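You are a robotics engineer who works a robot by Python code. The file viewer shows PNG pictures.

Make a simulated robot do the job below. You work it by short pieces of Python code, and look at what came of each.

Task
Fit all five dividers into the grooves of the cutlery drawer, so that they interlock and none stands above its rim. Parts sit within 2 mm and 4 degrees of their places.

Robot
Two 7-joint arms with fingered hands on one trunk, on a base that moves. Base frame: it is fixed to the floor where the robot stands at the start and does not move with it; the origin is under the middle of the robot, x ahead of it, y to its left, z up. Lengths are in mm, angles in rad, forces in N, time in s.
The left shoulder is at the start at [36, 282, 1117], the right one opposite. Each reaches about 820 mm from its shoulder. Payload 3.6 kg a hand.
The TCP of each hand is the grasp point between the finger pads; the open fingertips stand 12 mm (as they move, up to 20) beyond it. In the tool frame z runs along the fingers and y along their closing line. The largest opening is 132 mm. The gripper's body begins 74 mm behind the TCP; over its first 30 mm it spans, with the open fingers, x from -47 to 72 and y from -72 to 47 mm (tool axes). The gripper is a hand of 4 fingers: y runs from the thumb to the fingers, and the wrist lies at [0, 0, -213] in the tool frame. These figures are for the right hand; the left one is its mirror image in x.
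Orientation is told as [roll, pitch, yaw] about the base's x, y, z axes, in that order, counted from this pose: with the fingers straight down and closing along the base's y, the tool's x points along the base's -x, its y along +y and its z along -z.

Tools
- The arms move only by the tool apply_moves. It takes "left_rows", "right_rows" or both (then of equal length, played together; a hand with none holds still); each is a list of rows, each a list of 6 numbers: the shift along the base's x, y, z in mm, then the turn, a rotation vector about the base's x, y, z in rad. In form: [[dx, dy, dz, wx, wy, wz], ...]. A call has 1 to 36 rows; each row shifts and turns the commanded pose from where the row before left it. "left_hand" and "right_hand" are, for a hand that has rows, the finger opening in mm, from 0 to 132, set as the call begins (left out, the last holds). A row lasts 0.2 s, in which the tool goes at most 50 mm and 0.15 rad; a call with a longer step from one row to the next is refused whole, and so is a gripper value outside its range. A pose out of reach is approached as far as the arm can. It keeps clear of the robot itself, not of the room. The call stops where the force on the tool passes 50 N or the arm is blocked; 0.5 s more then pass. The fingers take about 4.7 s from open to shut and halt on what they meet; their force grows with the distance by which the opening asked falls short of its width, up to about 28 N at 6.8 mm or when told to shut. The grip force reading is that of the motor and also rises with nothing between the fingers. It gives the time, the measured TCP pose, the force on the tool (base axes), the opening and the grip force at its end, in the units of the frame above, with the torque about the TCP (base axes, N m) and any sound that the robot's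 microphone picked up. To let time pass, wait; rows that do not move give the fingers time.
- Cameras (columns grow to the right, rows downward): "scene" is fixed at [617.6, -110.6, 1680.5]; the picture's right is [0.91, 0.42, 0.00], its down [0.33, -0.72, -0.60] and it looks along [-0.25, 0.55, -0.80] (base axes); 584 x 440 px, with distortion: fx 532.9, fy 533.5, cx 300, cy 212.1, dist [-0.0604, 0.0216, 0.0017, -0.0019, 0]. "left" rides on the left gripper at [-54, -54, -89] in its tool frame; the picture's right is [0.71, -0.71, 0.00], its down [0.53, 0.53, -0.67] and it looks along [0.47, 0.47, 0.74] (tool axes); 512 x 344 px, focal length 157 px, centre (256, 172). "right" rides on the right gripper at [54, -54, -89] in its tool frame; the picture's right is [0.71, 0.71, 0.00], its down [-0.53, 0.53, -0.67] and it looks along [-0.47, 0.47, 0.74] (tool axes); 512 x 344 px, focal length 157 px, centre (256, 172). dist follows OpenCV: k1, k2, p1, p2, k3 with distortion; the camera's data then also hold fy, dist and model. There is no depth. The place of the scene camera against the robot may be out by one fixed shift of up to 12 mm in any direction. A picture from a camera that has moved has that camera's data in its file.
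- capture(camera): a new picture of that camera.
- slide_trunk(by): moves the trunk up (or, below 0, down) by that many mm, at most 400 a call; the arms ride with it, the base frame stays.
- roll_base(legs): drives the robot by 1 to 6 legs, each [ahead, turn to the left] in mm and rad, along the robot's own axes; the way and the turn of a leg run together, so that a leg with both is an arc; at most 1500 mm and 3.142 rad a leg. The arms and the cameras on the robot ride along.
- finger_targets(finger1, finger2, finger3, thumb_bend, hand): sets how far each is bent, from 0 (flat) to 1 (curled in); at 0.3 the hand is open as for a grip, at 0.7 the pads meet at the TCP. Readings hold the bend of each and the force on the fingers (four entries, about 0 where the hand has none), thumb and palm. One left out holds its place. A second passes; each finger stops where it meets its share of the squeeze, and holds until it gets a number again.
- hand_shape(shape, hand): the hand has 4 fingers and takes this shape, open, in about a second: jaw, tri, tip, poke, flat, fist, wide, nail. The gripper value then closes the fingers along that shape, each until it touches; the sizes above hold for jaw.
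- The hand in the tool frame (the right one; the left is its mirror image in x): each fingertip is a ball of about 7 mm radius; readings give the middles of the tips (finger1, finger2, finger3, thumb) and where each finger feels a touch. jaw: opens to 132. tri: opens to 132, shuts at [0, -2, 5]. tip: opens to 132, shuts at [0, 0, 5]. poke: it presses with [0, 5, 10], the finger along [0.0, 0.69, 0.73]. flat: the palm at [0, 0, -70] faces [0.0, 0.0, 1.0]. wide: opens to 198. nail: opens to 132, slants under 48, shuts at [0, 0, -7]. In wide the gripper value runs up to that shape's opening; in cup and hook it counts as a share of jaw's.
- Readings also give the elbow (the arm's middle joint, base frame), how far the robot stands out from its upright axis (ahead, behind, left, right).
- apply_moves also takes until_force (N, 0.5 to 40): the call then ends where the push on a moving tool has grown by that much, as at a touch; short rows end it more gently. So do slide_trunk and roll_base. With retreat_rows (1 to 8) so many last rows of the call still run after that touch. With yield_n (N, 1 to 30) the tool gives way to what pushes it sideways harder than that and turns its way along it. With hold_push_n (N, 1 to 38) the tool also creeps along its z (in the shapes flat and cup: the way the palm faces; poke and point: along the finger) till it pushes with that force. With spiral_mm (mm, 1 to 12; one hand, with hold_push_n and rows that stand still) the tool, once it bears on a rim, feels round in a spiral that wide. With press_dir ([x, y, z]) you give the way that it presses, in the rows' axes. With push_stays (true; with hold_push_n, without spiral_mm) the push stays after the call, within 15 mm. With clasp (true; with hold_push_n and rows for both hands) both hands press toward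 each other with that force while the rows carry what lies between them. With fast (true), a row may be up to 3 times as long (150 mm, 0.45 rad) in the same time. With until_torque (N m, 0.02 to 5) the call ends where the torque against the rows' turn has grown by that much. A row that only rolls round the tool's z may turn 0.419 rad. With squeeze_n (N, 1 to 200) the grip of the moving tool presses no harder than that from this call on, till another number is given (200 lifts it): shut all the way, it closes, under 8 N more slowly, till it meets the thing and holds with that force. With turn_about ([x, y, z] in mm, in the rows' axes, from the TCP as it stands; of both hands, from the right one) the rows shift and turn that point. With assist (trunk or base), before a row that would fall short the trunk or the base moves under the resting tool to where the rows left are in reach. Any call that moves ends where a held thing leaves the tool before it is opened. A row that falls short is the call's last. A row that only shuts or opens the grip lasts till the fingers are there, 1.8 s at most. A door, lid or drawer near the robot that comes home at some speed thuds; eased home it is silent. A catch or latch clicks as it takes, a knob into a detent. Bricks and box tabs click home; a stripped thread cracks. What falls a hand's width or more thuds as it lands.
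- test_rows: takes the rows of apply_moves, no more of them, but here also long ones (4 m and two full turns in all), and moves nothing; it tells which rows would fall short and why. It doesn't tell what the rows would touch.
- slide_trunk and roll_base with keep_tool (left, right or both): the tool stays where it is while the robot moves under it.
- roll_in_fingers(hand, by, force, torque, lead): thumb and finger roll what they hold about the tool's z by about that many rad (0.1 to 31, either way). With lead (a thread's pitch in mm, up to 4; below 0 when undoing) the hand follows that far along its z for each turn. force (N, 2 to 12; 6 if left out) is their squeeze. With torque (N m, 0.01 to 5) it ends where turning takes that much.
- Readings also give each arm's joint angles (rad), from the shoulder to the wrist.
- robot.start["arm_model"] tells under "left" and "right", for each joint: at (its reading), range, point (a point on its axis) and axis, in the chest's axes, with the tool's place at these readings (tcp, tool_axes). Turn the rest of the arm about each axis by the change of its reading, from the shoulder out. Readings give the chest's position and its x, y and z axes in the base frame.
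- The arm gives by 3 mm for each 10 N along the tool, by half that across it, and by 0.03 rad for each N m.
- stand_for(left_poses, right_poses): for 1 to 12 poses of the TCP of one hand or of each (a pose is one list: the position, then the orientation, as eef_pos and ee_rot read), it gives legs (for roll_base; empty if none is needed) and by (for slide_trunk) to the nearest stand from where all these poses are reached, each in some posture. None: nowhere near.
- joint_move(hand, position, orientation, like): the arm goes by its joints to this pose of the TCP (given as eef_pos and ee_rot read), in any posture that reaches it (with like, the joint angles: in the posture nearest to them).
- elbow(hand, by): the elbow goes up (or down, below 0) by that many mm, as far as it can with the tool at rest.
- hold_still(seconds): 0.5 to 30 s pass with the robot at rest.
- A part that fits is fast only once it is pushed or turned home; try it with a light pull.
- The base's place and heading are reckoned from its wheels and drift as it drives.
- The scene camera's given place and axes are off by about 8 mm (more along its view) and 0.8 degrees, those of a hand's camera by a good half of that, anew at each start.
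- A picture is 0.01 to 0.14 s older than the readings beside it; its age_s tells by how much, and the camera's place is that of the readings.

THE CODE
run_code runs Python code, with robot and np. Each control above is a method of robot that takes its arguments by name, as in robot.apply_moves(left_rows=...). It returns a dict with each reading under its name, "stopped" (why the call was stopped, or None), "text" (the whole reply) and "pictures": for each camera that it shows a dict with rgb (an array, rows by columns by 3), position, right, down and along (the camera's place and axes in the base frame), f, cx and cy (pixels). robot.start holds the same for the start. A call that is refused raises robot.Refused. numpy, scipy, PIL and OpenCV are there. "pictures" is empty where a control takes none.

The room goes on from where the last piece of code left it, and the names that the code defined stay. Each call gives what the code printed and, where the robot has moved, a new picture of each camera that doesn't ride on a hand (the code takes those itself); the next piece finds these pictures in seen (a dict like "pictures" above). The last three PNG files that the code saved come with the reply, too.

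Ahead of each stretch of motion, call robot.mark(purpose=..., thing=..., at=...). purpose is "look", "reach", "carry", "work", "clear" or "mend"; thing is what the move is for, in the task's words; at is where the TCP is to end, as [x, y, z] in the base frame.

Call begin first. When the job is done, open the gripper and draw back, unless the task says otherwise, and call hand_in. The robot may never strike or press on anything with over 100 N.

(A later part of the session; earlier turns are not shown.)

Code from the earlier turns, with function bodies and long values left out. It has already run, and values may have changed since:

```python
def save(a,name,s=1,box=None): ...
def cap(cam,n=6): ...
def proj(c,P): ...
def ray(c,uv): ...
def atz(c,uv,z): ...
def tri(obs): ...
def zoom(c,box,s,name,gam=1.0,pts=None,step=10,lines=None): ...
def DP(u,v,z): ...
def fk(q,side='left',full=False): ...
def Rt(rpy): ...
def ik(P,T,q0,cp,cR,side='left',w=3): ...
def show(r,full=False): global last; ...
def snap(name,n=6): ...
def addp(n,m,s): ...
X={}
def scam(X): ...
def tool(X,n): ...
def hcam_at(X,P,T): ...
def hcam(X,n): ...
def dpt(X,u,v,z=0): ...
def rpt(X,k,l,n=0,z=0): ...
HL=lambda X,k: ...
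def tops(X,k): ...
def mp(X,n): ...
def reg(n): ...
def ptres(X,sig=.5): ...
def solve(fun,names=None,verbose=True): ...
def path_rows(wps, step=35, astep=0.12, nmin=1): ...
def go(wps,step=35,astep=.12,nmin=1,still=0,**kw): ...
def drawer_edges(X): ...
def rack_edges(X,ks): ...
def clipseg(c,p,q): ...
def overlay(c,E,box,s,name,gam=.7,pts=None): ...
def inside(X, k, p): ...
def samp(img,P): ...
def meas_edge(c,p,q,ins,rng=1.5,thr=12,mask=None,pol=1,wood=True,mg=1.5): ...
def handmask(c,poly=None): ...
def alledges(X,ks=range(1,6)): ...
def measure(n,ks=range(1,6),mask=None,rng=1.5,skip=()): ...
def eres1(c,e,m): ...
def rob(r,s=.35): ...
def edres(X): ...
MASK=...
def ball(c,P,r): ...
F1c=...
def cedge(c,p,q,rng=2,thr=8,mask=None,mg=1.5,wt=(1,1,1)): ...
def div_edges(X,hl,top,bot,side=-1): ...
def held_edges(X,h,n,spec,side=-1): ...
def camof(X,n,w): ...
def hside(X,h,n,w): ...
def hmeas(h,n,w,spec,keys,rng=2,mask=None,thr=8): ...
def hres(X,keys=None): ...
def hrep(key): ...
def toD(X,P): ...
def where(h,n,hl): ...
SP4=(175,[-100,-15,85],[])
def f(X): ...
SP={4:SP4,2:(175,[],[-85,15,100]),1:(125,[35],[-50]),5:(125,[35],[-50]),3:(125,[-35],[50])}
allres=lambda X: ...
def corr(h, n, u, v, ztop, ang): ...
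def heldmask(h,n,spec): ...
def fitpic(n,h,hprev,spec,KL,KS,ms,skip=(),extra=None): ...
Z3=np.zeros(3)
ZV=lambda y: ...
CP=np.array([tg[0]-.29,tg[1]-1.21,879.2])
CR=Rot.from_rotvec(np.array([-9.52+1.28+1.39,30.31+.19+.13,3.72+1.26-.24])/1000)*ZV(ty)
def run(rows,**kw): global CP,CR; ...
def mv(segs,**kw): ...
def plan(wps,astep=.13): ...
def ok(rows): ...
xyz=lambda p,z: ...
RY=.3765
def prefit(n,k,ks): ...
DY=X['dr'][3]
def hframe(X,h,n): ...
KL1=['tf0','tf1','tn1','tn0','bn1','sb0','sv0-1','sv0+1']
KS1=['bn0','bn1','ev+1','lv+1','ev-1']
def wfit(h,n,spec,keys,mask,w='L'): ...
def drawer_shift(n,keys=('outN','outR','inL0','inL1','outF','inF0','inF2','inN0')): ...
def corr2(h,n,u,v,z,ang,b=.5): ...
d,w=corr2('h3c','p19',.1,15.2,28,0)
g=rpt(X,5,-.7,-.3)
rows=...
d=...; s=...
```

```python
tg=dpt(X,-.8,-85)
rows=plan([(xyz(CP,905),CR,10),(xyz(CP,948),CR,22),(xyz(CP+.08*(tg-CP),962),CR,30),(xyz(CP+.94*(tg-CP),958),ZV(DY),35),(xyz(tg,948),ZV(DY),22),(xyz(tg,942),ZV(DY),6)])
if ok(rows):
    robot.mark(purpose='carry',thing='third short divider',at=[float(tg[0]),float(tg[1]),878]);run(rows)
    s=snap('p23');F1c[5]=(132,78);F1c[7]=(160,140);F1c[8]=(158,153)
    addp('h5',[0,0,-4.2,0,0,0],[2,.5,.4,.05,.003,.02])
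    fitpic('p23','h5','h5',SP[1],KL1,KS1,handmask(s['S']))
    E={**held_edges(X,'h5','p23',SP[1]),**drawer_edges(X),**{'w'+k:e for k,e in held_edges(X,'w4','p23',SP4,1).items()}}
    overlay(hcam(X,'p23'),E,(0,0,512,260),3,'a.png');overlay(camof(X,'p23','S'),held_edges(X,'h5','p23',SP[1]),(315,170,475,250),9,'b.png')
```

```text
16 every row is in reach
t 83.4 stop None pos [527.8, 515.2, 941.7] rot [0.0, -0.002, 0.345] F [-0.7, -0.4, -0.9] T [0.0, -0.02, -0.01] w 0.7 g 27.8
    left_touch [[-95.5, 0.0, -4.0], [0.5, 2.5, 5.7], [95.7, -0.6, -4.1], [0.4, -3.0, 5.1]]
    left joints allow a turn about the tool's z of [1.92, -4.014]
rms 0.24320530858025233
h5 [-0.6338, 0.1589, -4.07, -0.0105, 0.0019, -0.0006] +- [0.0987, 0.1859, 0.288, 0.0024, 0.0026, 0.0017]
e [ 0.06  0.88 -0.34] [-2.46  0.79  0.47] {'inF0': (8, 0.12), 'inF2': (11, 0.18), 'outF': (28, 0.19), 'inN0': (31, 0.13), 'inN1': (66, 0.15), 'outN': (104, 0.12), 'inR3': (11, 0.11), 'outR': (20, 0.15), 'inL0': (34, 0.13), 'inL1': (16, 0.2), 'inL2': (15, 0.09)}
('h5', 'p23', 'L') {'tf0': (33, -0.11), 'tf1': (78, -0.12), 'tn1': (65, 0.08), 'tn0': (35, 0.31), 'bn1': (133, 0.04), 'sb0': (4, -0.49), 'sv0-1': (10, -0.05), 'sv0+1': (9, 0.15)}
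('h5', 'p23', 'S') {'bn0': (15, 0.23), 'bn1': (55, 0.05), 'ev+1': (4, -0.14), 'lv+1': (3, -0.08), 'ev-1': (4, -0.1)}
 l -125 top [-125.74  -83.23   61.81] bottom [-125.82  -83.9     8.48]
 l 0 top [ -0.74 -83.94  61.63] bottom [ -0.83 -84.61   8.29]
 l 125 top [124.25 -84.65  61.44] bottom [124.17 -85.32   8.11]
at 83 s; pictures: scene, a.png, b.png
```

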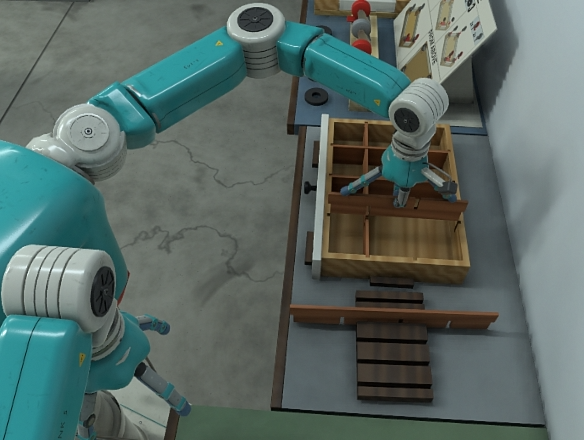

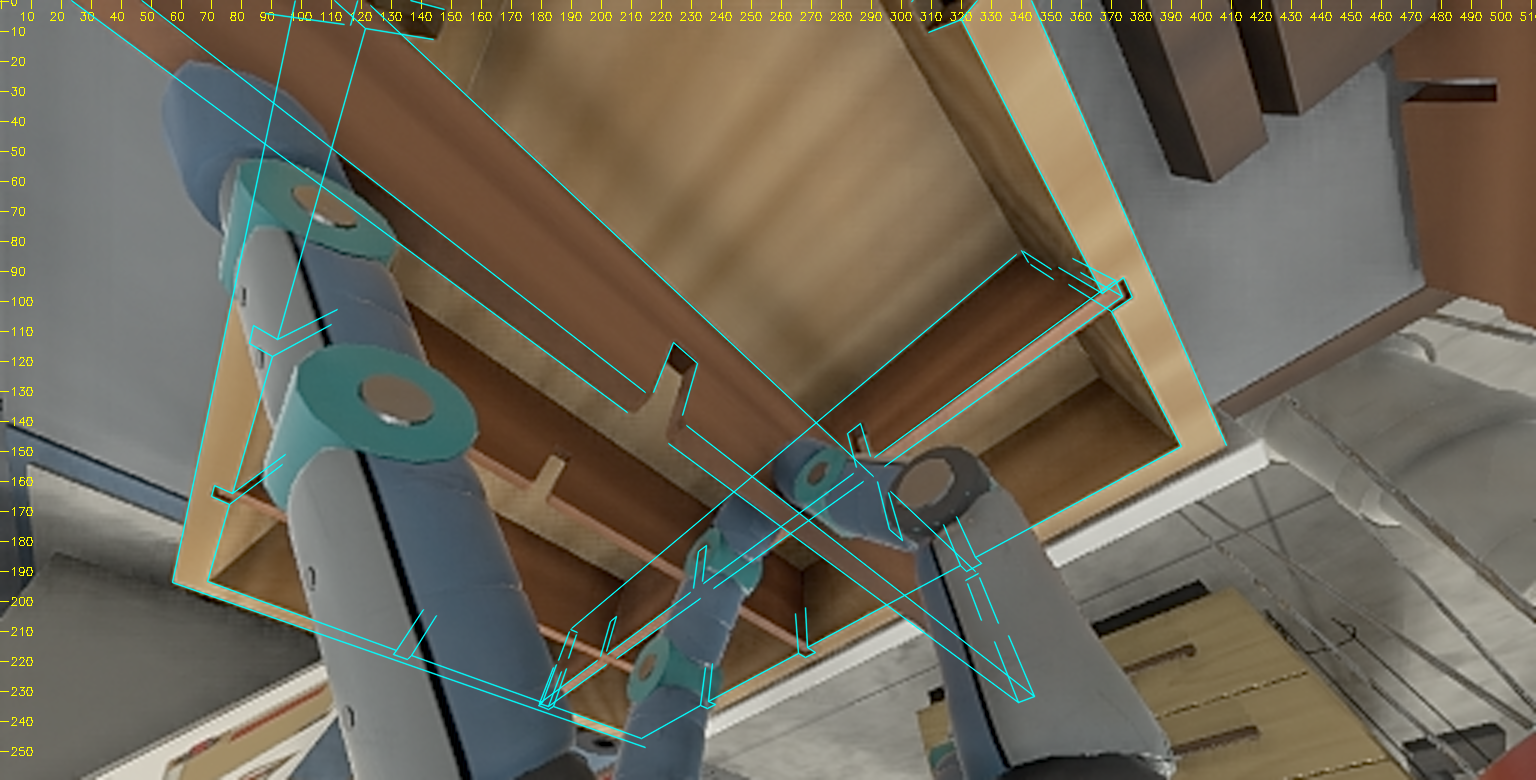

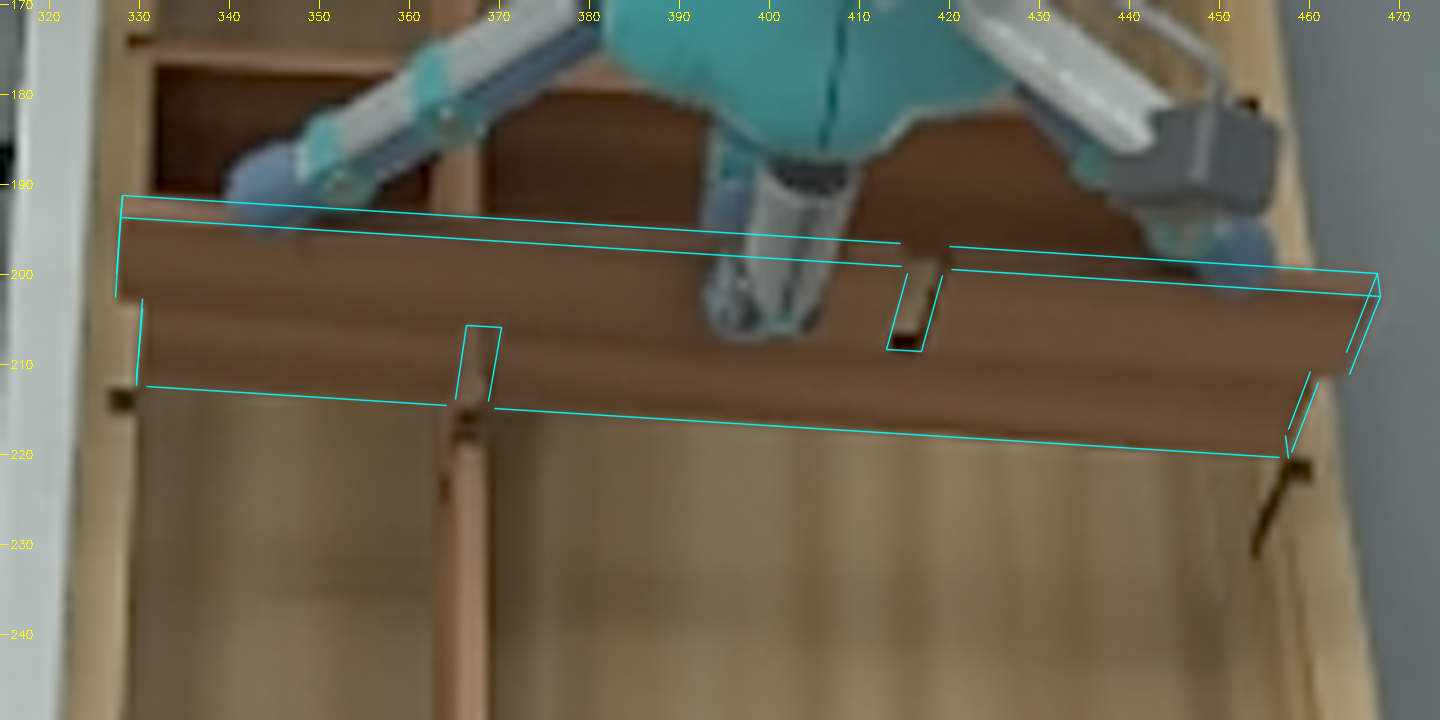

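```python
wfit('w4','p23',SP4,['tn3','tf3','bn0','et+1','sb2','sv2-1','sv2+1'],MASK['p23']|heldmask('h5','p23',SP[1]))
d,w=corr2('h5','p23',0.1,-84.8,55.5,0,b=.4)
mv([(d,w,2)])
s=snap('p24');fitpic('p24','h5b','h5',SP[1],KL1,KS1,handmask(s['S']))
d,w=corr2('h5b','p24',.15,-84.8,54,0)
if np.linalg.norm(d[:2])<1.3:
    r=mv([(d*[.7,.7,1],w*.5,1),([0,0,-6],Z3,4),([0,0,-19],Z3,4)],until_force=4)
    s=snap('p25');fitpic('p25','h5c','h5b',SP[1],KL1,['bn0','bn1','ev+1','ev-1'],handmask(s['S']))
```

```text
rms 0.2147695869226908
w4 [-49.9459, 0.1672, -1.5658, 0.0021, -0.0, -0.0007] +- [0.2853, 0.1887, 0.2684, 0.0043, 0.001, 0.0016]
('w4', 'p23', 'L') {'tn3': (58, -0.01), 'tf3': (53, 0.02), 'bn0': (65, -0.01), 'et+1': (1, 0.1), 'sb2': (1, 0.43), 'sv2+1': (2, -0.16)}
d [ 1.08 -0.47 -6.13] from cmd [ 0.23  0.17 -6.77] w [12.3   2.89  5.66] from cmd [10.52  1.82  0.56]
t 84.0 stop None pos [529.7, 516.5, 935.1] rot [0.006, 0.002, 0.348] F [-0.5, -0.6, -0.9] T [0.02, -0.03, 0.02] w 0.6 g 27.7
    left_touch [[-95.4, 0.0, -4.4], [0.0, 2.3, 5.1], [96.1, 0.7, -4.0], [-0.1, -2.5, 4.6]]
    left joints allow a turn about the tool's z of [1.92, -3.84]
rms 0.24116052676125344
h5b [-0.638, 0.1987, -4.0086, -0.0113, 0.0026, -0.0001] +- [0.0934, 0.1754, 0.2729, 0.0023, 0.0018, 0.0013]
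e [-0.36 -1.27 -0.28] [ 1.02  0.19 -1.91] {'inF0': (6, 0.16), 'inF2': (14, 0.2), 'outF': (29, 0.14), 'inN0': (31, 0.14), 'inN1': (68, 0.15), 'outN': (107, 0.15), 'gsN0+1': (4, 0.1), 'inR3': (15, 0.2), 'outR': (38, 0.16), 'inL0': (34, 0.1), 'inL1': (17, 0.17), 'inL2': (16, 0.1)}
('h5b', 'p24', 'L') {'tf0': (37, -0.11), 'tf1': (78, -0.12), 'tn1': (64, 0.14), 'tn0': (34, 0.28), 'bn1': (132, 0.05), 'sb0': (4, -0.48), 'sv0-1': (10, -0.11), 'sv0+1': (9, 0.1)}
('h5b', 'p24', 'S') {'bn0': (15, 0.19), 'bn1': (56, -0.06), 'ev+1': (4, -0.15), 'lv+1': (3, 0.01), 'ev-1': (4, 0.21)}
 l -125 top [-124.64  -84.67   55.57] bottom [-124.87  -84.9     2.23]
 l 0 top [  0.36 -85.24  55.02] bottom [  0.12 -85.47   1.68]
 l 125 top [125.36 -85.81  54.47] bottom [125.12 -86.04   1.13]
d [-0.33  0.36 -1.02] from cmd [-0.79  0.63 -2.08] w [ 5.5  -2.67  4.56] from cmd [ 0.25 -0.76 -2.51]
t 86.3 stop None pos [529.8, 515.5, 909.1] rot [0.009, -0.003, 0.355] F [-0.1, -1.1, -1.0] T [0.03, -0.01, -0.02] w 0.2 g 27.9
    left_touch [[-95.5, 0.2, -4.2], [-0.2, 2.6, 4.9], [95.4, -0.8, -4.6], [0.3, -3.6, 4.3]]
    left joints allow a turn about the tool's z of [1.92, -3.84]
rms 0.2394385009063708
h5c [-0.6385, 0.1906, -3.9296, -0.0114, 0.0029, 0.0007] +- [0.093, 0.178, 0.2777, 0.0022, 0.0019, 0.0013]
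e [-0.79  0.47 -1.25] [ 0.83 -2.81 -0.68] {'inF2': (33, 0.21), 'outF': (44, 0.21), 'inN0': (33, 0.09), 'inN1': (80, 0.23), 'outN': (117, 0.17), 'gsN0-1': (5, -0.01), 'gsN0+1': (5, 0.2), 'inR1': (8, 0.13), 'inR2': (30, 0.13), 'inR3': (15, 0.21), 'outR': (106, 0.15), 'gsR1-1': (5, 0.07), 'gsR1+1': (5, 0.27), 'inL0': (39, 0.15), 'inL1': (26, 0.16), 'inL2': (18, 0.08)}
('h5c', 'p25', 'L') {'tf0': (41, -0.1), 'tf1': (77, -0.14), 'tn1': (47, 0.13), 'tn0': (37, 0.22), 'bn1': (127, 0.03), 'sb0': (4, -0.49), 'sv0-1': (8, -0.05), 'sv0+1': (9, 0.02)}
('h5c', 'p25', 'S') {'bn0': (20, 0.03), 'bn1': (55, 0.13), 'ev+1': (4, -0.13), 'ev-1': (3, 0.02)}
 l -125 top [-124.73  -85.     27.6 ] bottom [-124.56  -85.13  -25.74]
 l 0 top [  0.27 -84.44  27.98] bottom [  0.44 -84.58 -25.36]
 l 125 top [125.27 -83.89  28.37] bottom [125.43 -84.03 -24.97]
at 86 s; pictures: scene
```

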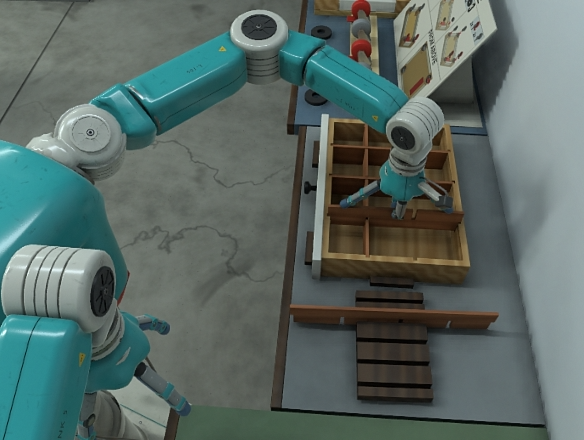

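```python
d,w=corr2('h5c','p25',.2,-84.8,27.5,0,b=.2)
r=mv([(d*[.7,.7,1],w*.8,1),([0,0,-7],Z3,5),([0,0,-18],Z3,4),([0,0,-8],Z3,4)],until_force=6)
s=snap('p26');fitpic('p26','h5d','h5c',SP[1],KL1,[],None)
zoom(s['S'],(315,170,475,250),8,'c.png',.8);print(CP)
```

```text
d [ 0.04 -0.35 -0.48] from cmd [-0.51  0.4  -2.48] w [ 1.39  3.77 -4.43] from cmd [-0.97 -0.14 -3.79]
t 90.0 stop stopped in row 14 (left hand): the force on the tool changed by as much as was asked; the commanded pose now lies on the row's line, as far along as the tool got pos [529.9, 516.1, 877.3] rot [0.009, -0.004, 0.348] F [0.4, -0.7, 1.4] T [0.0, 0.03, 0.0] w 0.2 g 28.6
    left_touch [[-94.4, 0.2, -3.8], [0.9, 2.5, 5.0], [95.6, 0.4, -3.6], [-0.3, -3.0, 5.2]]
    left joints allow a turn about the tool's z of [1.92, -3.84]
    stopped in row 14 (left hand) the force on the tool changed by as much as was asked; the commanded pose now lies on the row's line, as far along as the tool got
rms 0.32156779675224784
h5d [-0.7683, 0.1645, -3.9312, -0.0117, 0.0031, 0.003] +- [0.1066, 0.1946, 0.3164, 0.0026, 0.0019, 0.0014]
e [-0.74 -0.16  0.34] [-0.69  0.27 -0.51] {'inF2': (56, 0.2), 'outF': (59, 0.17), 'inN0': (34, 0.09), 'inN1': (92, 0.45), 'outN': (130, 0.35), 'gsN0-1': (7, 0.08), 'gsN0+1': (7, 0.17), 'inR1': (98, 0.21), 'inR2': (30, 0.13), 'inR3': (14, 0.11), 'outR': (12, 0.29), 'gsR1-1': (7, 0.19), 'gsR1+1': (7, 0.25), 'gsR2-1': (4, 0.64), 'gsR2+1': (4, 0.11), 'inL0': (48, 0.21), 'inL1': (29, 0.17), 'inL2': (15, 0.01)}
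('h5d', 'p26', 'L') {'tf0': (43, 0.06), 'tf1': (78, -0.08), 'tn1': (48, 0.07), 'tn0': (41, 0.04), 'bn1': (61, 0.08), 'sb0': (4, -0.47), 'sv0-1': (10, -0.14), 'sv0+1': (9, 0.1)}
 l -125 top [-124.45  -84.55   -2.27] bottom [-124.43  -84.72  -55.61]
 l 0 top [  0.55 -84.55  -2.22] bottom [  0.57 -84.73 -55.56]
 l 125 top [125.55 -84.56  -2.18] bottom [125.57 -84.73 -55.52]
[529.59 514.97 877.3 ]
at 90 s; pictures: scene, c.png
```

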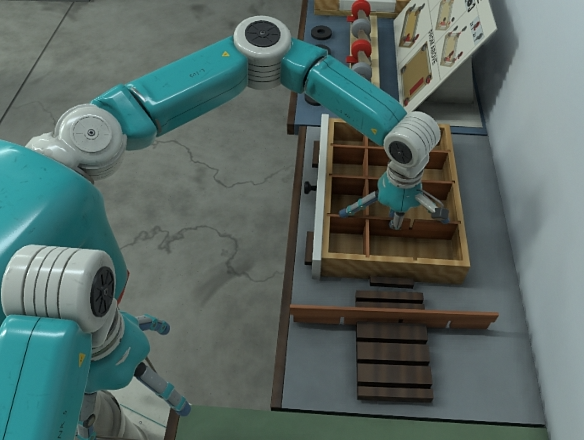

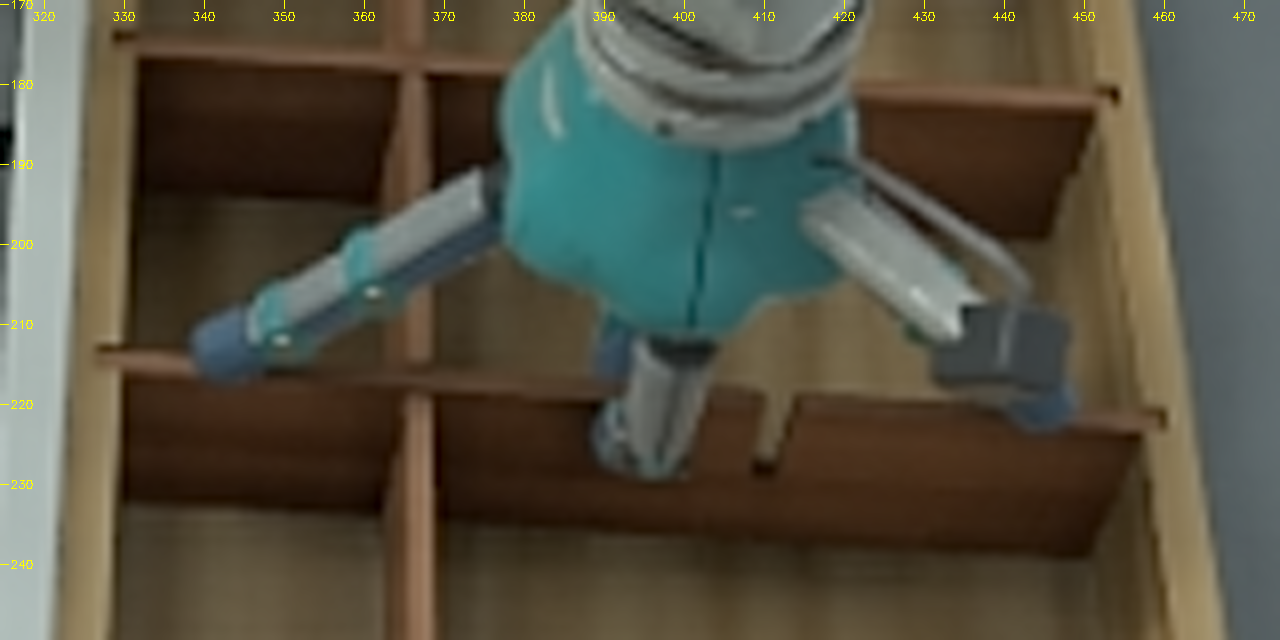

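```python
robot.mark(purpose='clear',thing='third short divider',at=[float(CP[0]),float(CP[1]),912])
run([[0]*6]+plan([(xyz(CP,912),CR,18)]),left_hand=26)
g=rpt(X,2,-6.5,-.3)
rows=plan([(xyz(CP+.14*(g-CP),922),ZV(DY),35),(xyz(CP+.9*(g-CP),918),ZV(RY),38),(xyz(g,908),ZV(RY),25),(xyz(g,900),ZV(RY),10)])
if ok(rows):
    robot.mark(purpose='reach',thing='long divider with slots below',at=[float(g[0]),float(g[1]),876]);run(rows)
    s=snap('p27');print(CP,last['left_joint angles'])
    P,T=prefit('p27',2,[2]);d=rpt(X,2,-6)-P;print(d)
    if np.linalg.norm(d[:2])<3:
        t_=CP+d*[.6,.6,1]-[0,0,4.2]
        r=run(plan([(t_+[0,0,8],CR,7),(t_,CR,2)]),until_force=12)
        if not r['stopped']:
            r=run([[0]*6]*2,left_hand=0);print(r['left_fingertips'],r['left_finger forces'])
        s=snap('p28');save(s['L']['rgb'],'l.png',2)
```

```text
t 92.0 stop None pos [528.8, 515.1, 913.0] rot [0.009, -0.005, 0.346] F [0.2, 0.6, 0.3] T [0.0, 0.03, 0.0] w 26.4 g 0.0
    left joints allow a turn about the tool's z of [1.92, -3.84]
7 every row is in reach
t 93.9 stop None pos [583.4, 335.2, 899.6] rot [0.001, 0.001, 0.373] F [-0.2, 0.2, -0.2] T [0.01, 0.0, 0.0] w 26.4 g 0.1
    left joints allow a turn about the tool's z of [2.443, -3.491]
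[583.4  333.69 900.  ] [1.283, 1.086, -1.162, 1.487, -1.58, 1.539, -0.536]
e [-0.05 -0.04 -0.23] [0.89 1.72 0.63] {'inF1': (26, 0.23), 'inF2': (38, 0.17), 'outF': (57, 0.18), 'inN0': (16, 0.14), 'inN1': (20, 0.17), 'inN2': (52, 0.15), 'outN': (114, 0.11), 'inR0': (35, 0.15), 'inR1': (21, -0.05), 'inR2': (10, 0.35), 'outR': (24, 0.07), 'inL0': (18, 0.11), 'd2t0-1': (176, 0.04), 'd2t0+1': (81, -0.01)}
divider in tool [-6.05 -1.11 19.62]
[  0.4   -1.01 -19.63]
t 95.8 stop None pos [584.7, 332.9, 877.3] rot [0.001, 0.001, 0.373] F [-1.0, 0.1, 1.9] T [0.0, 0.03, 0.0] w 26.4 g 0.0
    left_touch [[-96.5, 0.4, -3.4], None, [94.0, -0.2, -1.2], None]
    left joints allow a turn about the tool's z of [2.443, -3.491]
t 97.5 stop None pos [584.1, 333.5, 877.2] rot [0.001, 0.0, 0.372] F [0.1, -0.3, 0.4] T [0.0, -0.06, -0.02] w 2.4 g 28.1
    left_mean force [0.21, -0.31, 0.88]
    left_touch [[-94.6, -0.6, -2.3], [-0.6, 3.6, 4.2], [95.7, 0.8, -3.8], [-0.1, -2.5, 4.2]]
    left joints allow a turn about the tool's z of [2.443, -3.491]
[[-94.5, -0.1, -8.1], [0.0, 7.6, 3.9], [96.5, -0.2, -8.9], [-0.3, -5.5, 3.8]] [3.1, 23.5, 2.4, 0.0, 25.0, 0.1]
at 98 s; pictures: scene, l.png
```

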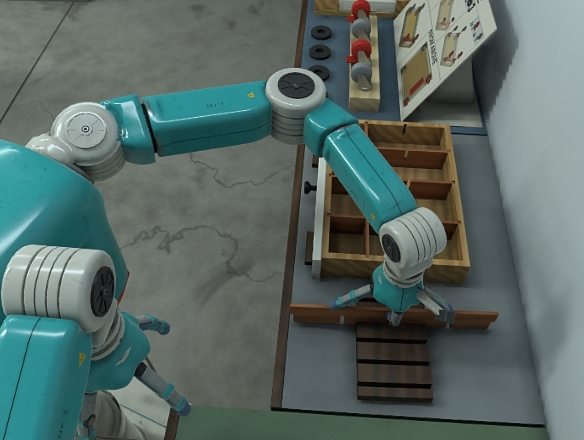

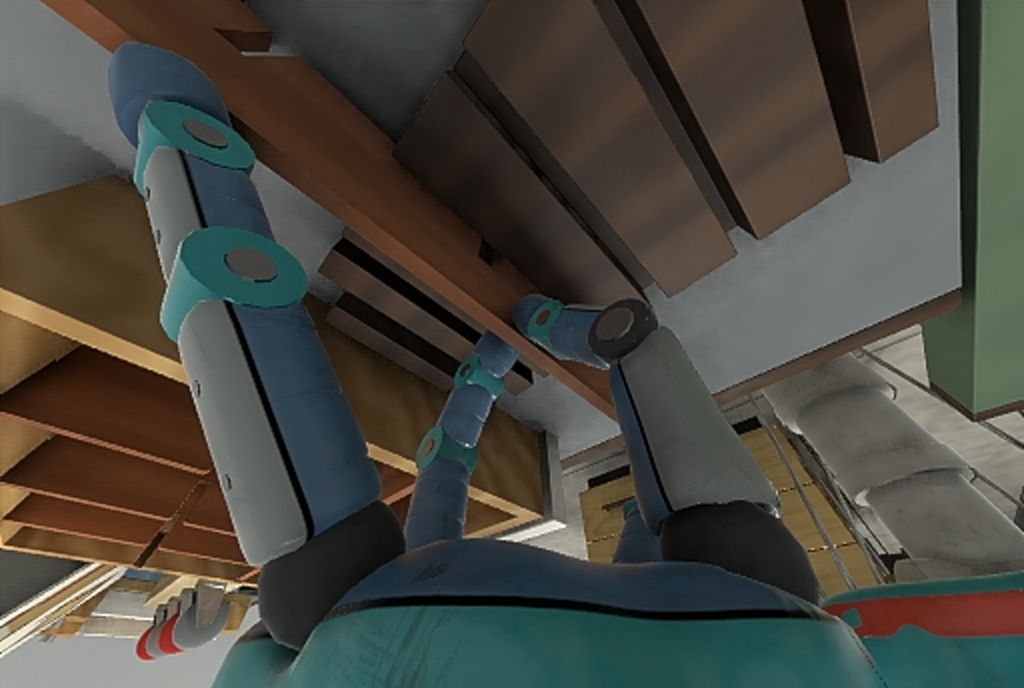

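```python
tg=dpt(X,35.3,-6.3);TY=DY+np.pi/2
rows=plan([(xyz(CP,905),CR,10),(xyz(CP,950),CR,23),(xyz(CP+.07*(tg-CP),968),ZV(RY+.08),30),(xyz(CP+.95*(tg-CP),963),ZV(TY-.05),30),(xyz(tg,951),ZV(TY),20),(xyz(tg,943),ZV(TY),8)],astep=.12)
if ok(rows):
    robot.mark(purpose='carry',thing='long divider with slots below',at=[float(tg[0]),float(tg[1]),878]);run(rows)
    s=snap('p29');save(s['L']['rgb'],'l.png',2)
    addp('h2',[-6,.6,-3.3,0,0,0],[2,.5,.4,.05,.002,.02]);reg('p29')
    E={**held_edges(X,'h2','p29',SP[2]),**drawer_edges(X)}
    overlay(hcam(X,'p29'),E,(0,0,512,260),3,'a.png');zoom(s['S'],(360,110,460,275),7,'b.png',.8)
```

```text
20 every row is in reach
t 102.0 stop None pos [535.3, 604.7, 941.7] rot [0.004, -0.001, 1.92] F [0.5, 0.2, -0.2] T [-0.05, 0.05, -0.02] w 2.1 g 27.7
    left_touch [[-91.1, 0.1, -1.0], [0.3, 3.3, 4.7], [97.4, 0.5, -5.6], [0.7, -1.8, 5.3]]
    left joints allow a turn about the tool's z of [3.142, -2.618]
at 102 s; pictures: scene, l.png, a.png, b.png
```

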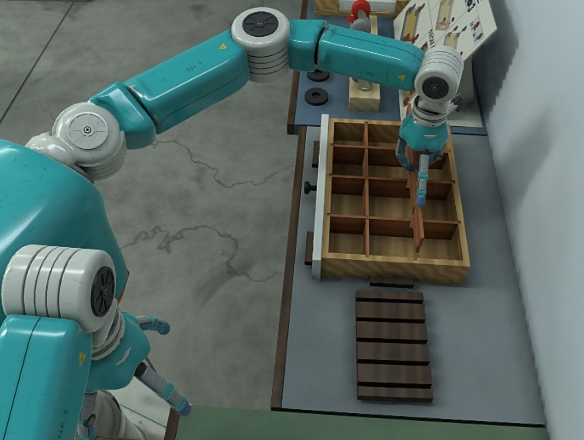

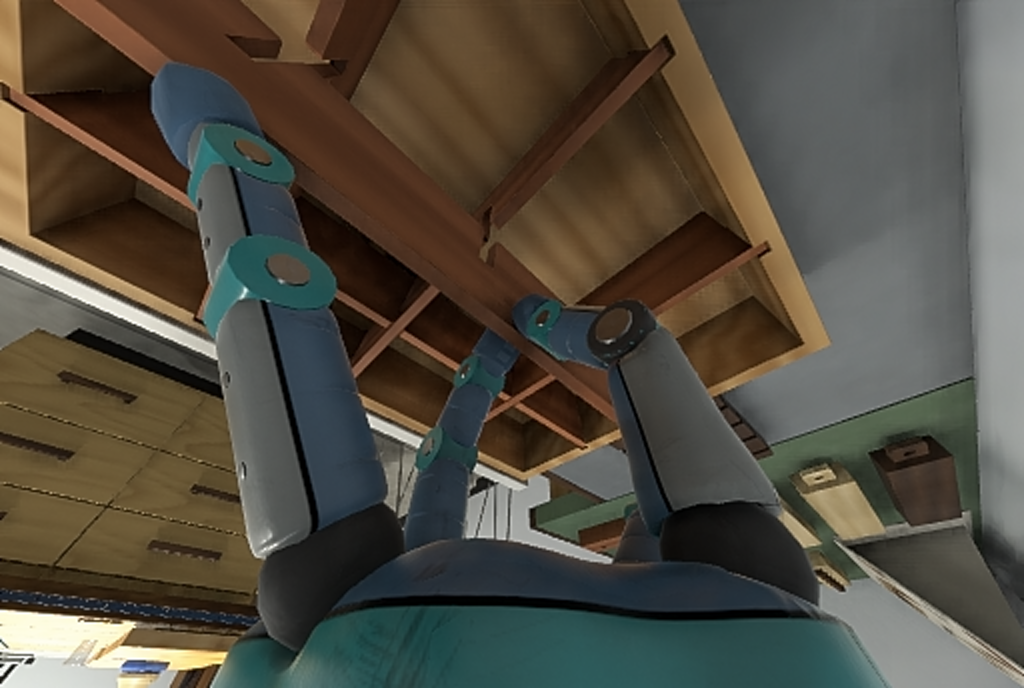

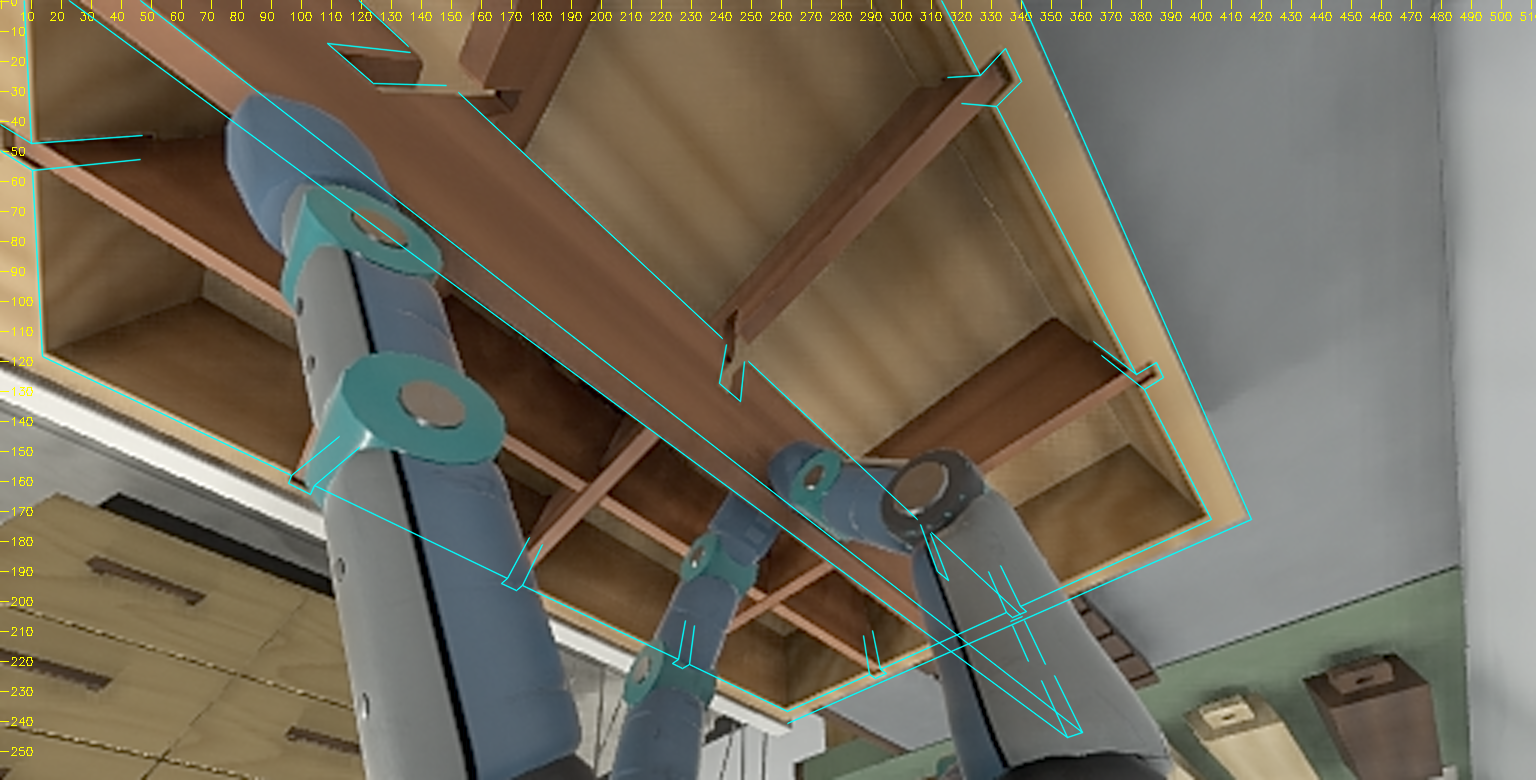

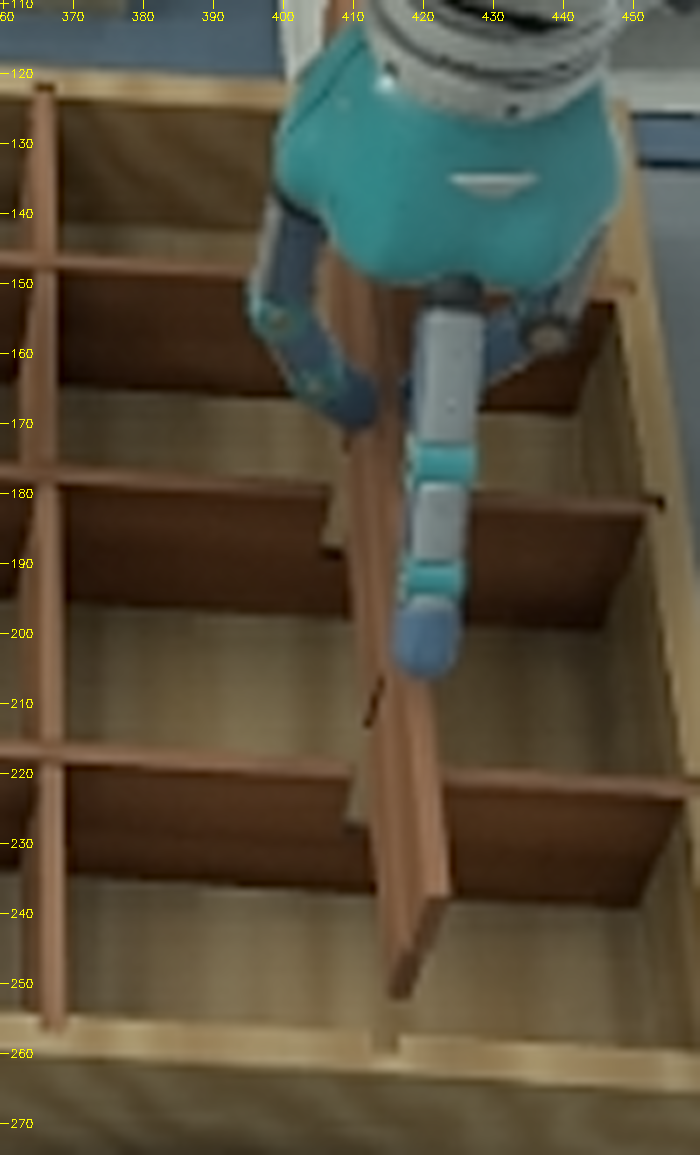

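```python
print(last['left_fingertips'],last['left_finger forces'])
F1c[:]=[(74,48),(82,30),(100,32),(120,45),(132,63),(148,85),(152,122),(168,140),(166,155),(193,245),(203,265),(200,344),(128,344),(124,278),(108,170),(100,160),(102,140),(92,95),(90,80)]
addp('h2',[-6,.7,-3.3,0,.022,0],[2,.5,.4,.05,.006,.02])
KL2=['tf0','tn0','bn2','bn3','bn1','ub2','uv2-1','uv2+1','ub1','uv1-1','uv1+1']
def smask(y0,y1=256):
    m=np.ones((440,584),bool);m[y0:y1,400:435]=0;return m
KS2=['tf0','tn0','bn0','ef-1','lf-1']
fitpic('p29','h2','h2',SP[2],KL2,KS2,smask(209))
hm=MASK['p29']|heldmask('h2','p29',SP[2])
for k,v in((1,100),(3,15),(5,-85)):addp('w%d'%k,[0,v,-2,0,0,0],[.7,.6,.3,.02,.001,.002])
wfit('w3','p29',SP[1],['tn1','tf1','bn1','et+1'],hm);wfit('w5','p29',SP[1],['tn1','tf1','bn1','et+1'],hm)
E={**held_edges(X,'h2','p29',SP[2]),**drawer_edges(X)}
for k in(1,3,5):E.update({(k,q):e for q,e in held_edges(X,'w%d'%k,'p29',SP[1],hside(X,'w%d'%k,'p29','L')).items()})
overlay(hcam(X,'p29'),E,(0,0,430,250),3,'a.png');overlay(camof(X,'p29','S'),held_edges(X,'h2','p29',SP[2],1),(385,140,445,270),9,'b.png')
zoom(hcam(X,'p29'),(100,0,280,150),7,'c.png',.7)
```

```text
[[-91.2, 0.3, -4.6], [-0.5, 7.0, 4.8], [95.9, 0.0, -9.0], [0.5, -5.8, 5.1]] [5.7, 23.1, 5.1, 0.0, 23.4, 0.1]
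rms 0.2681956230602149
h2 [-6.2058, 1.3716, -2.9688, -0.0056, 0.0217, 0.0031] +- [0.1436, 0.1015, 0.1734, 0.002, 0.0018, 0.0007]
e [ 0.64 -0.45  1.57] [-0.28 -0.35  0.45] {'inF0': (39, 0.06), 'inF1': (28, 0.25), 'gsF0-1': (5, 0.02), 'gsF0+1': (5, 0.3), 'inN0': (17, 0.29), 'inN1': (9, 0.24), 'inN2': (31, 0.08), 'outN': (53, 0.14), 'inR0': (30, 0.02), 'inR1': (64, 0.13), 'inR2': (15, 0.12), 'outR': (122, 0.1), 'gsR1-1': (5, 0.16), 'gsR1+1': (5, 0.16), 'gbR1': (6, 0.22), 'inL0': (12, 0.02), 'inL1': (21, 0.08), 'inL3': (59, 0.15)}
('h2', 'p29', 'L') {'tf0': (144, -0.22), 'tn0': (98, 0.08), 'bn2': (61, -0.08), 'bn3': (14, -0.02), 'bn1': (22, -0.06), 'ub2': (11, 0.47), 'uv2-1': (13, 0.14), 'uv2+1': (16, -0.03), 'ub1': (4, 0.33), 'uv1-1': (6, 0.07), 'uv1+1': (5, -0.09)}
('h2', 'p29', 'S') {'tf0': (18, 0.02), 'tn0': (18, 0.08), 'bn0': (14, 0.04), 'ef-1': (4, -0.05), 'lf-1': (2, 0.08)}
 l -175 top [  35.53 -172.82   66.14] bottom [  35.63 -173.95   12.81]
 l 0 top [35.14  2.14 62.45] bottom [35.23  1.01  9.12]
 l 175 top [ 34.75 177.1   58.75] bottom [ 34.84 175.97   5.42]
rms 0.18499171451860594
w3 [-0.4008, 15.132, -2.0367, -0.0041, -0.0, -0.0008] +- [0.1311, 0.1743, 0.2952, 0.0029, 0.001, 0.0016]
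('w3', 'p29', 'L') {'tn1': (73, -0.03), 'tf1': (74, 0.06), 'bn1': (57, 0.01), 'et+1': (4, 0.01)}
rms 0.2296326986325825
w5 [1.2038, -84.693, -2.0, -0.0003, -0.0001, -0.0001] +- [0.2738, 0.3119, 0.2745, 0.0049, 0.001, 0.0018]
('w5', 'p29', 'L') {'tn1': (39, 0.08), 'tf1': (31, -0.03), 'bn1': (44, 0.01), 'et+1': (1, -0.24)}
at 102 s; pictures: a.png, b.png, c.png
```

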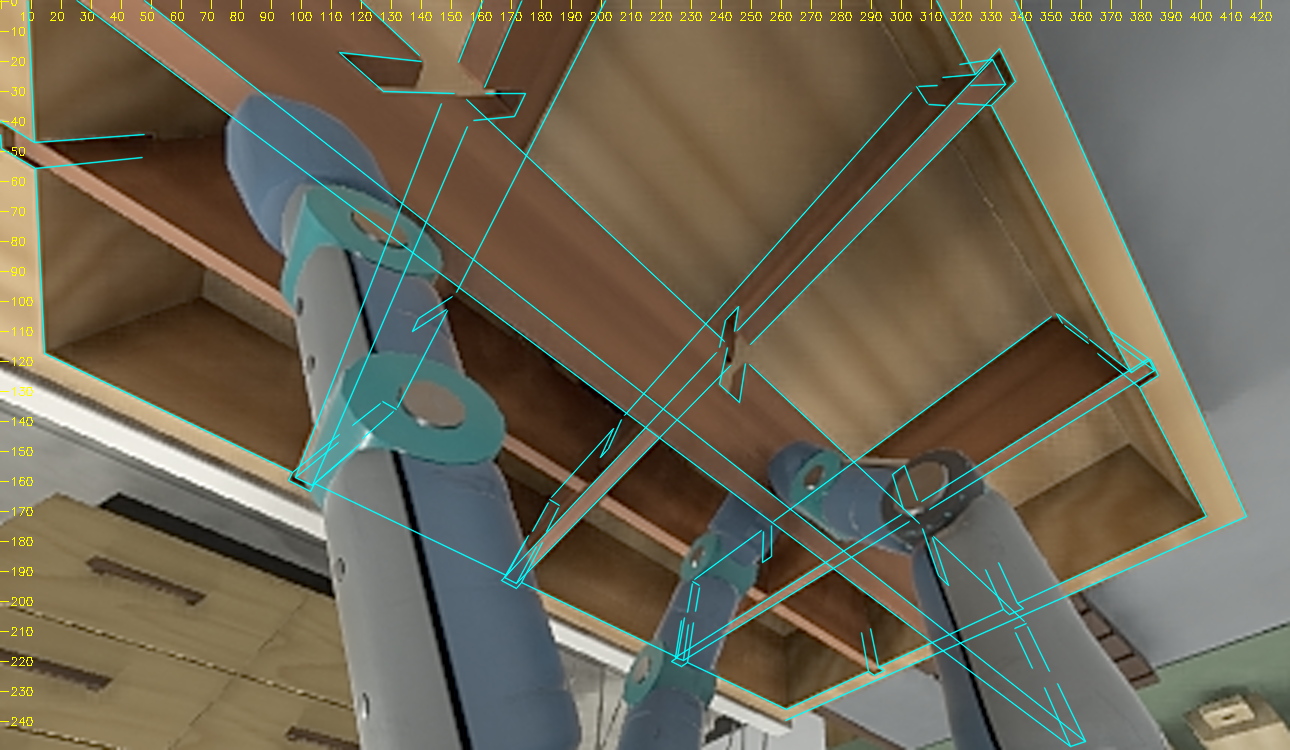

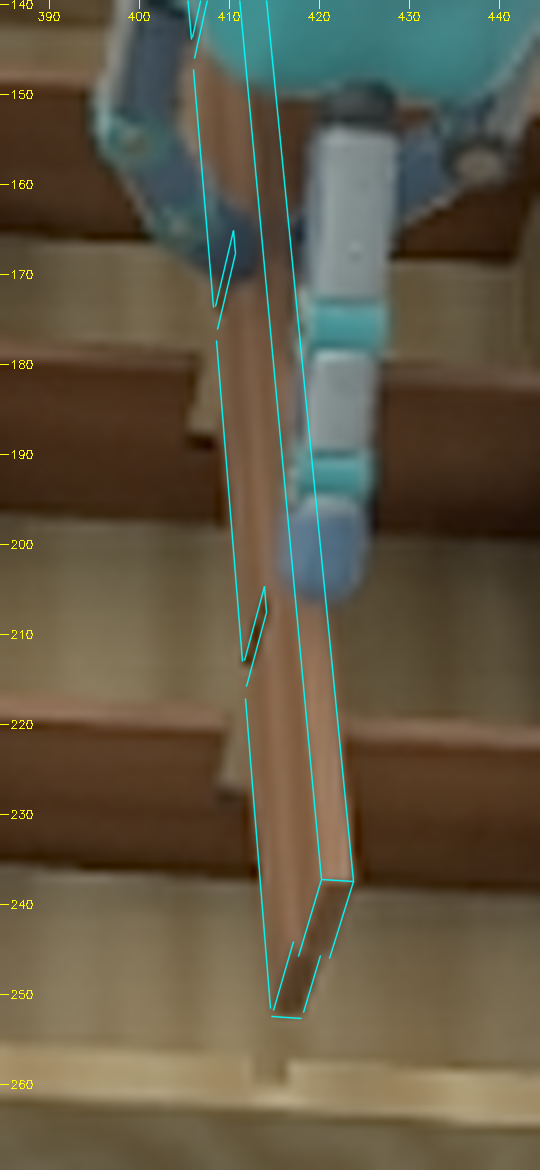

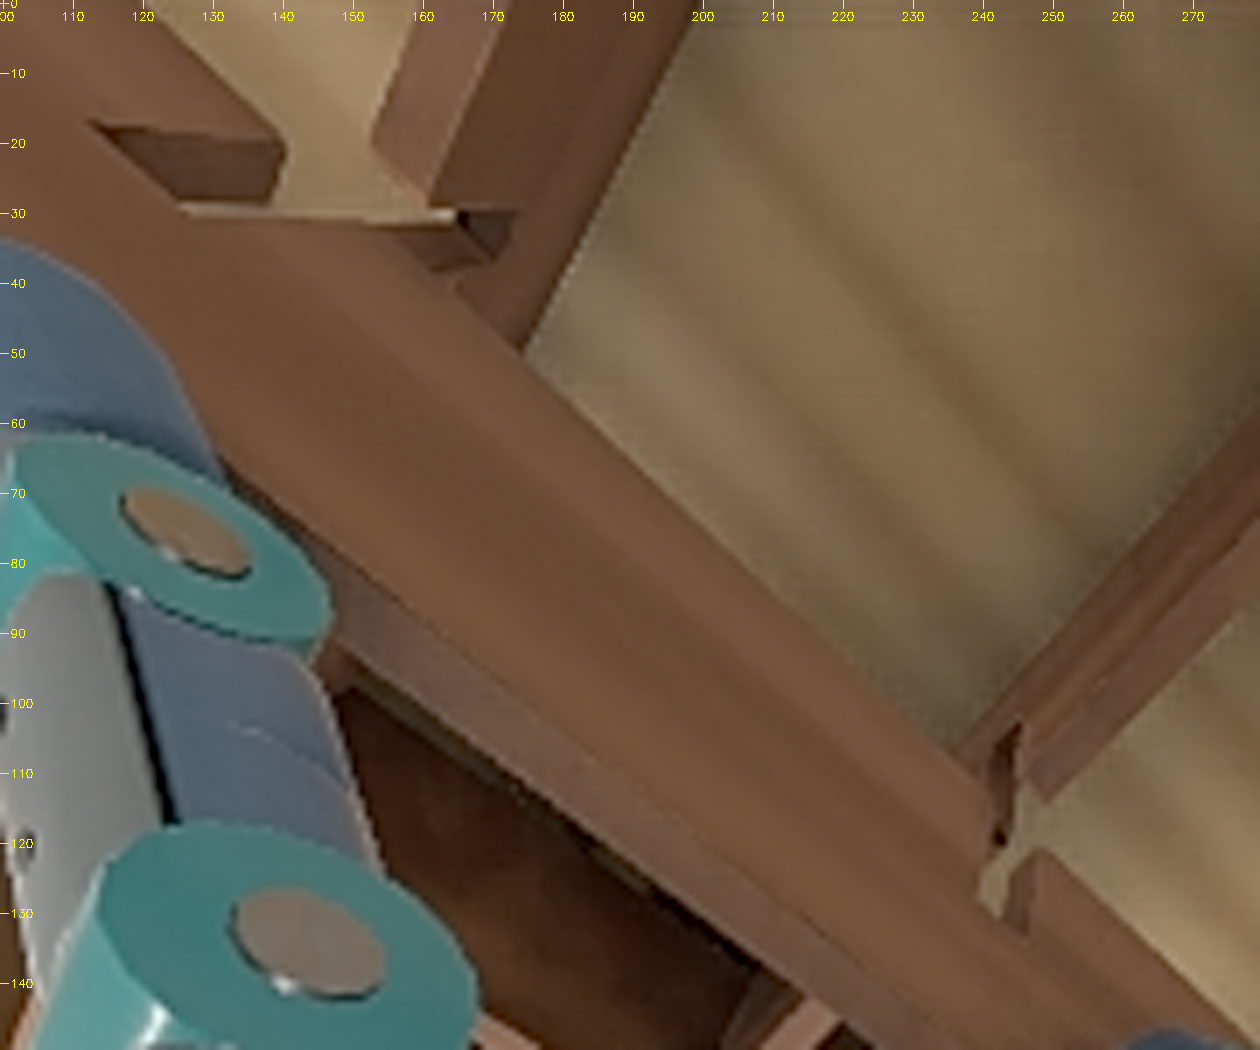

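```python
wfit('w1','p29',SP[1],['tn1','tf1','bn1','sb0','sv0+1'],hm)
d,w=corr2('h2','p29',35.3,.2,56,np.pi/2,b=.5)
r=mv([(d,w,3)]);print(r['left_fingertips'],r['left_finger forces'])
s=snap('p30');addp('h2b',X['h2'],[.7,.4,.4,.02,.008,.005])
fitpic('p30','h2b','h2b',SP[2],KL2,KS2,smask(213))
```

```text
rms 0.19102186668667406
w1 [0.3283, 100.279, -2.0259, 0.0113, 0.0, 0.0002] +- [0.1713, 0.1416, 0.291, 0.0021, 0.001, 0.0019]
('w1', 'p29', 'L') {'tn1': (17, 0.06), 'tf1': (11, -0.06), 'bn1': (31, 0.0), 'sb0': (3, -0.03), 'sv0+1': (6, 0.03)}
d [ 0.78 -1.71 -6.58] from cmd [ 1.13  0.79 -6.31] w [19.2   8.95 -2.25] from cmd [18.49 12.7  -3.13]
t 103.0 stop None pos [535.9, 600.3, 936.4] rot [0.008, -0.02, 1.92] F [-0.9, -0.5, -1.0] T [-0.03, 0.02, 0.02] w 2.1 g 28.2
    left_touch [[-90.7, 0.7, -0.5], [0.6, 4.2, 5.7], [96.7, -0.1, -5.0], [-0.5, -1.9, 5.2]]
    left joints allow a turn about the tool's z of [3.316, -2.618]
[[-91.2, 0.3, -4.6], [-0.5, 7.0, 4.8], [95.9, 0.0, -9.0], [0.5, -5.8, 5.1]] [5.7, 23.1, 5.1, 0.0, 23.5, 0.1]
rms 0.26727139121852295
h2b [-6.3309, 1.4581, -2.787, -0.0064, 0.0217, 0.0035] +- [0.1467, 0.1013, 0.175, 0.0019, 0.0018, 0.0007]
e [0.63 1.1  0.84] [-1.25 -1.89  0.04] {'inF0': (40, 0.19), 'inN0': (18, 0.25), 'inN1': (10, 0.2), 'inN2': (32, 0.1), 'outN': (53, 0.11), 'inR0': (31, 0.03), 'inR1': (68, 0.14), 'inR2': (12, 0.11), 'outR': (124, 0.13), 'gsR1-1': (6, 0.14), 'gsR1+1': (6, 0.08), 'gbR1': (6, 0.23), 'inL0': (12, 0.01), 'inL1': (19, 0.06), 'inL3': (60, 0.1)}
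('h2b', 'p30', 'L') {'tf0': (147, -0.21), 'tn0': (101, 0.1), 'bn2': (67, -0.04), 'bn3': (13, -0.03), 'bn1': (22, -0.02), 'ub2': (11, 0.44), 'uv2-1': (13, -0.02), 'uv2+1': (16, -0.08), 'ub1': (4, 0.26), 'uv1-1': (6, 0.21), 'uv1+1': (4, -0.21)}
('h2b', 'p30', 'S') {'tf0': (19, -0.07), 'tn0': (19, 0.09), 'bn0': (16, 0.07), 'ef-1': (4, -0.08), 'lf-1': (2, -0.02)}
 l -175 top [  35.03 -175.66   56.97] bottom [  35.02 -175.85    3.63]
 l 0 top [34.63 -0.66 56.35] bottom [34.62 -0.85  3.01]
 l 175 top [ 34.23 174.33  55.73] bottom [ 34.22 174.15   2.39]
at 103 s; pictures: scene
```

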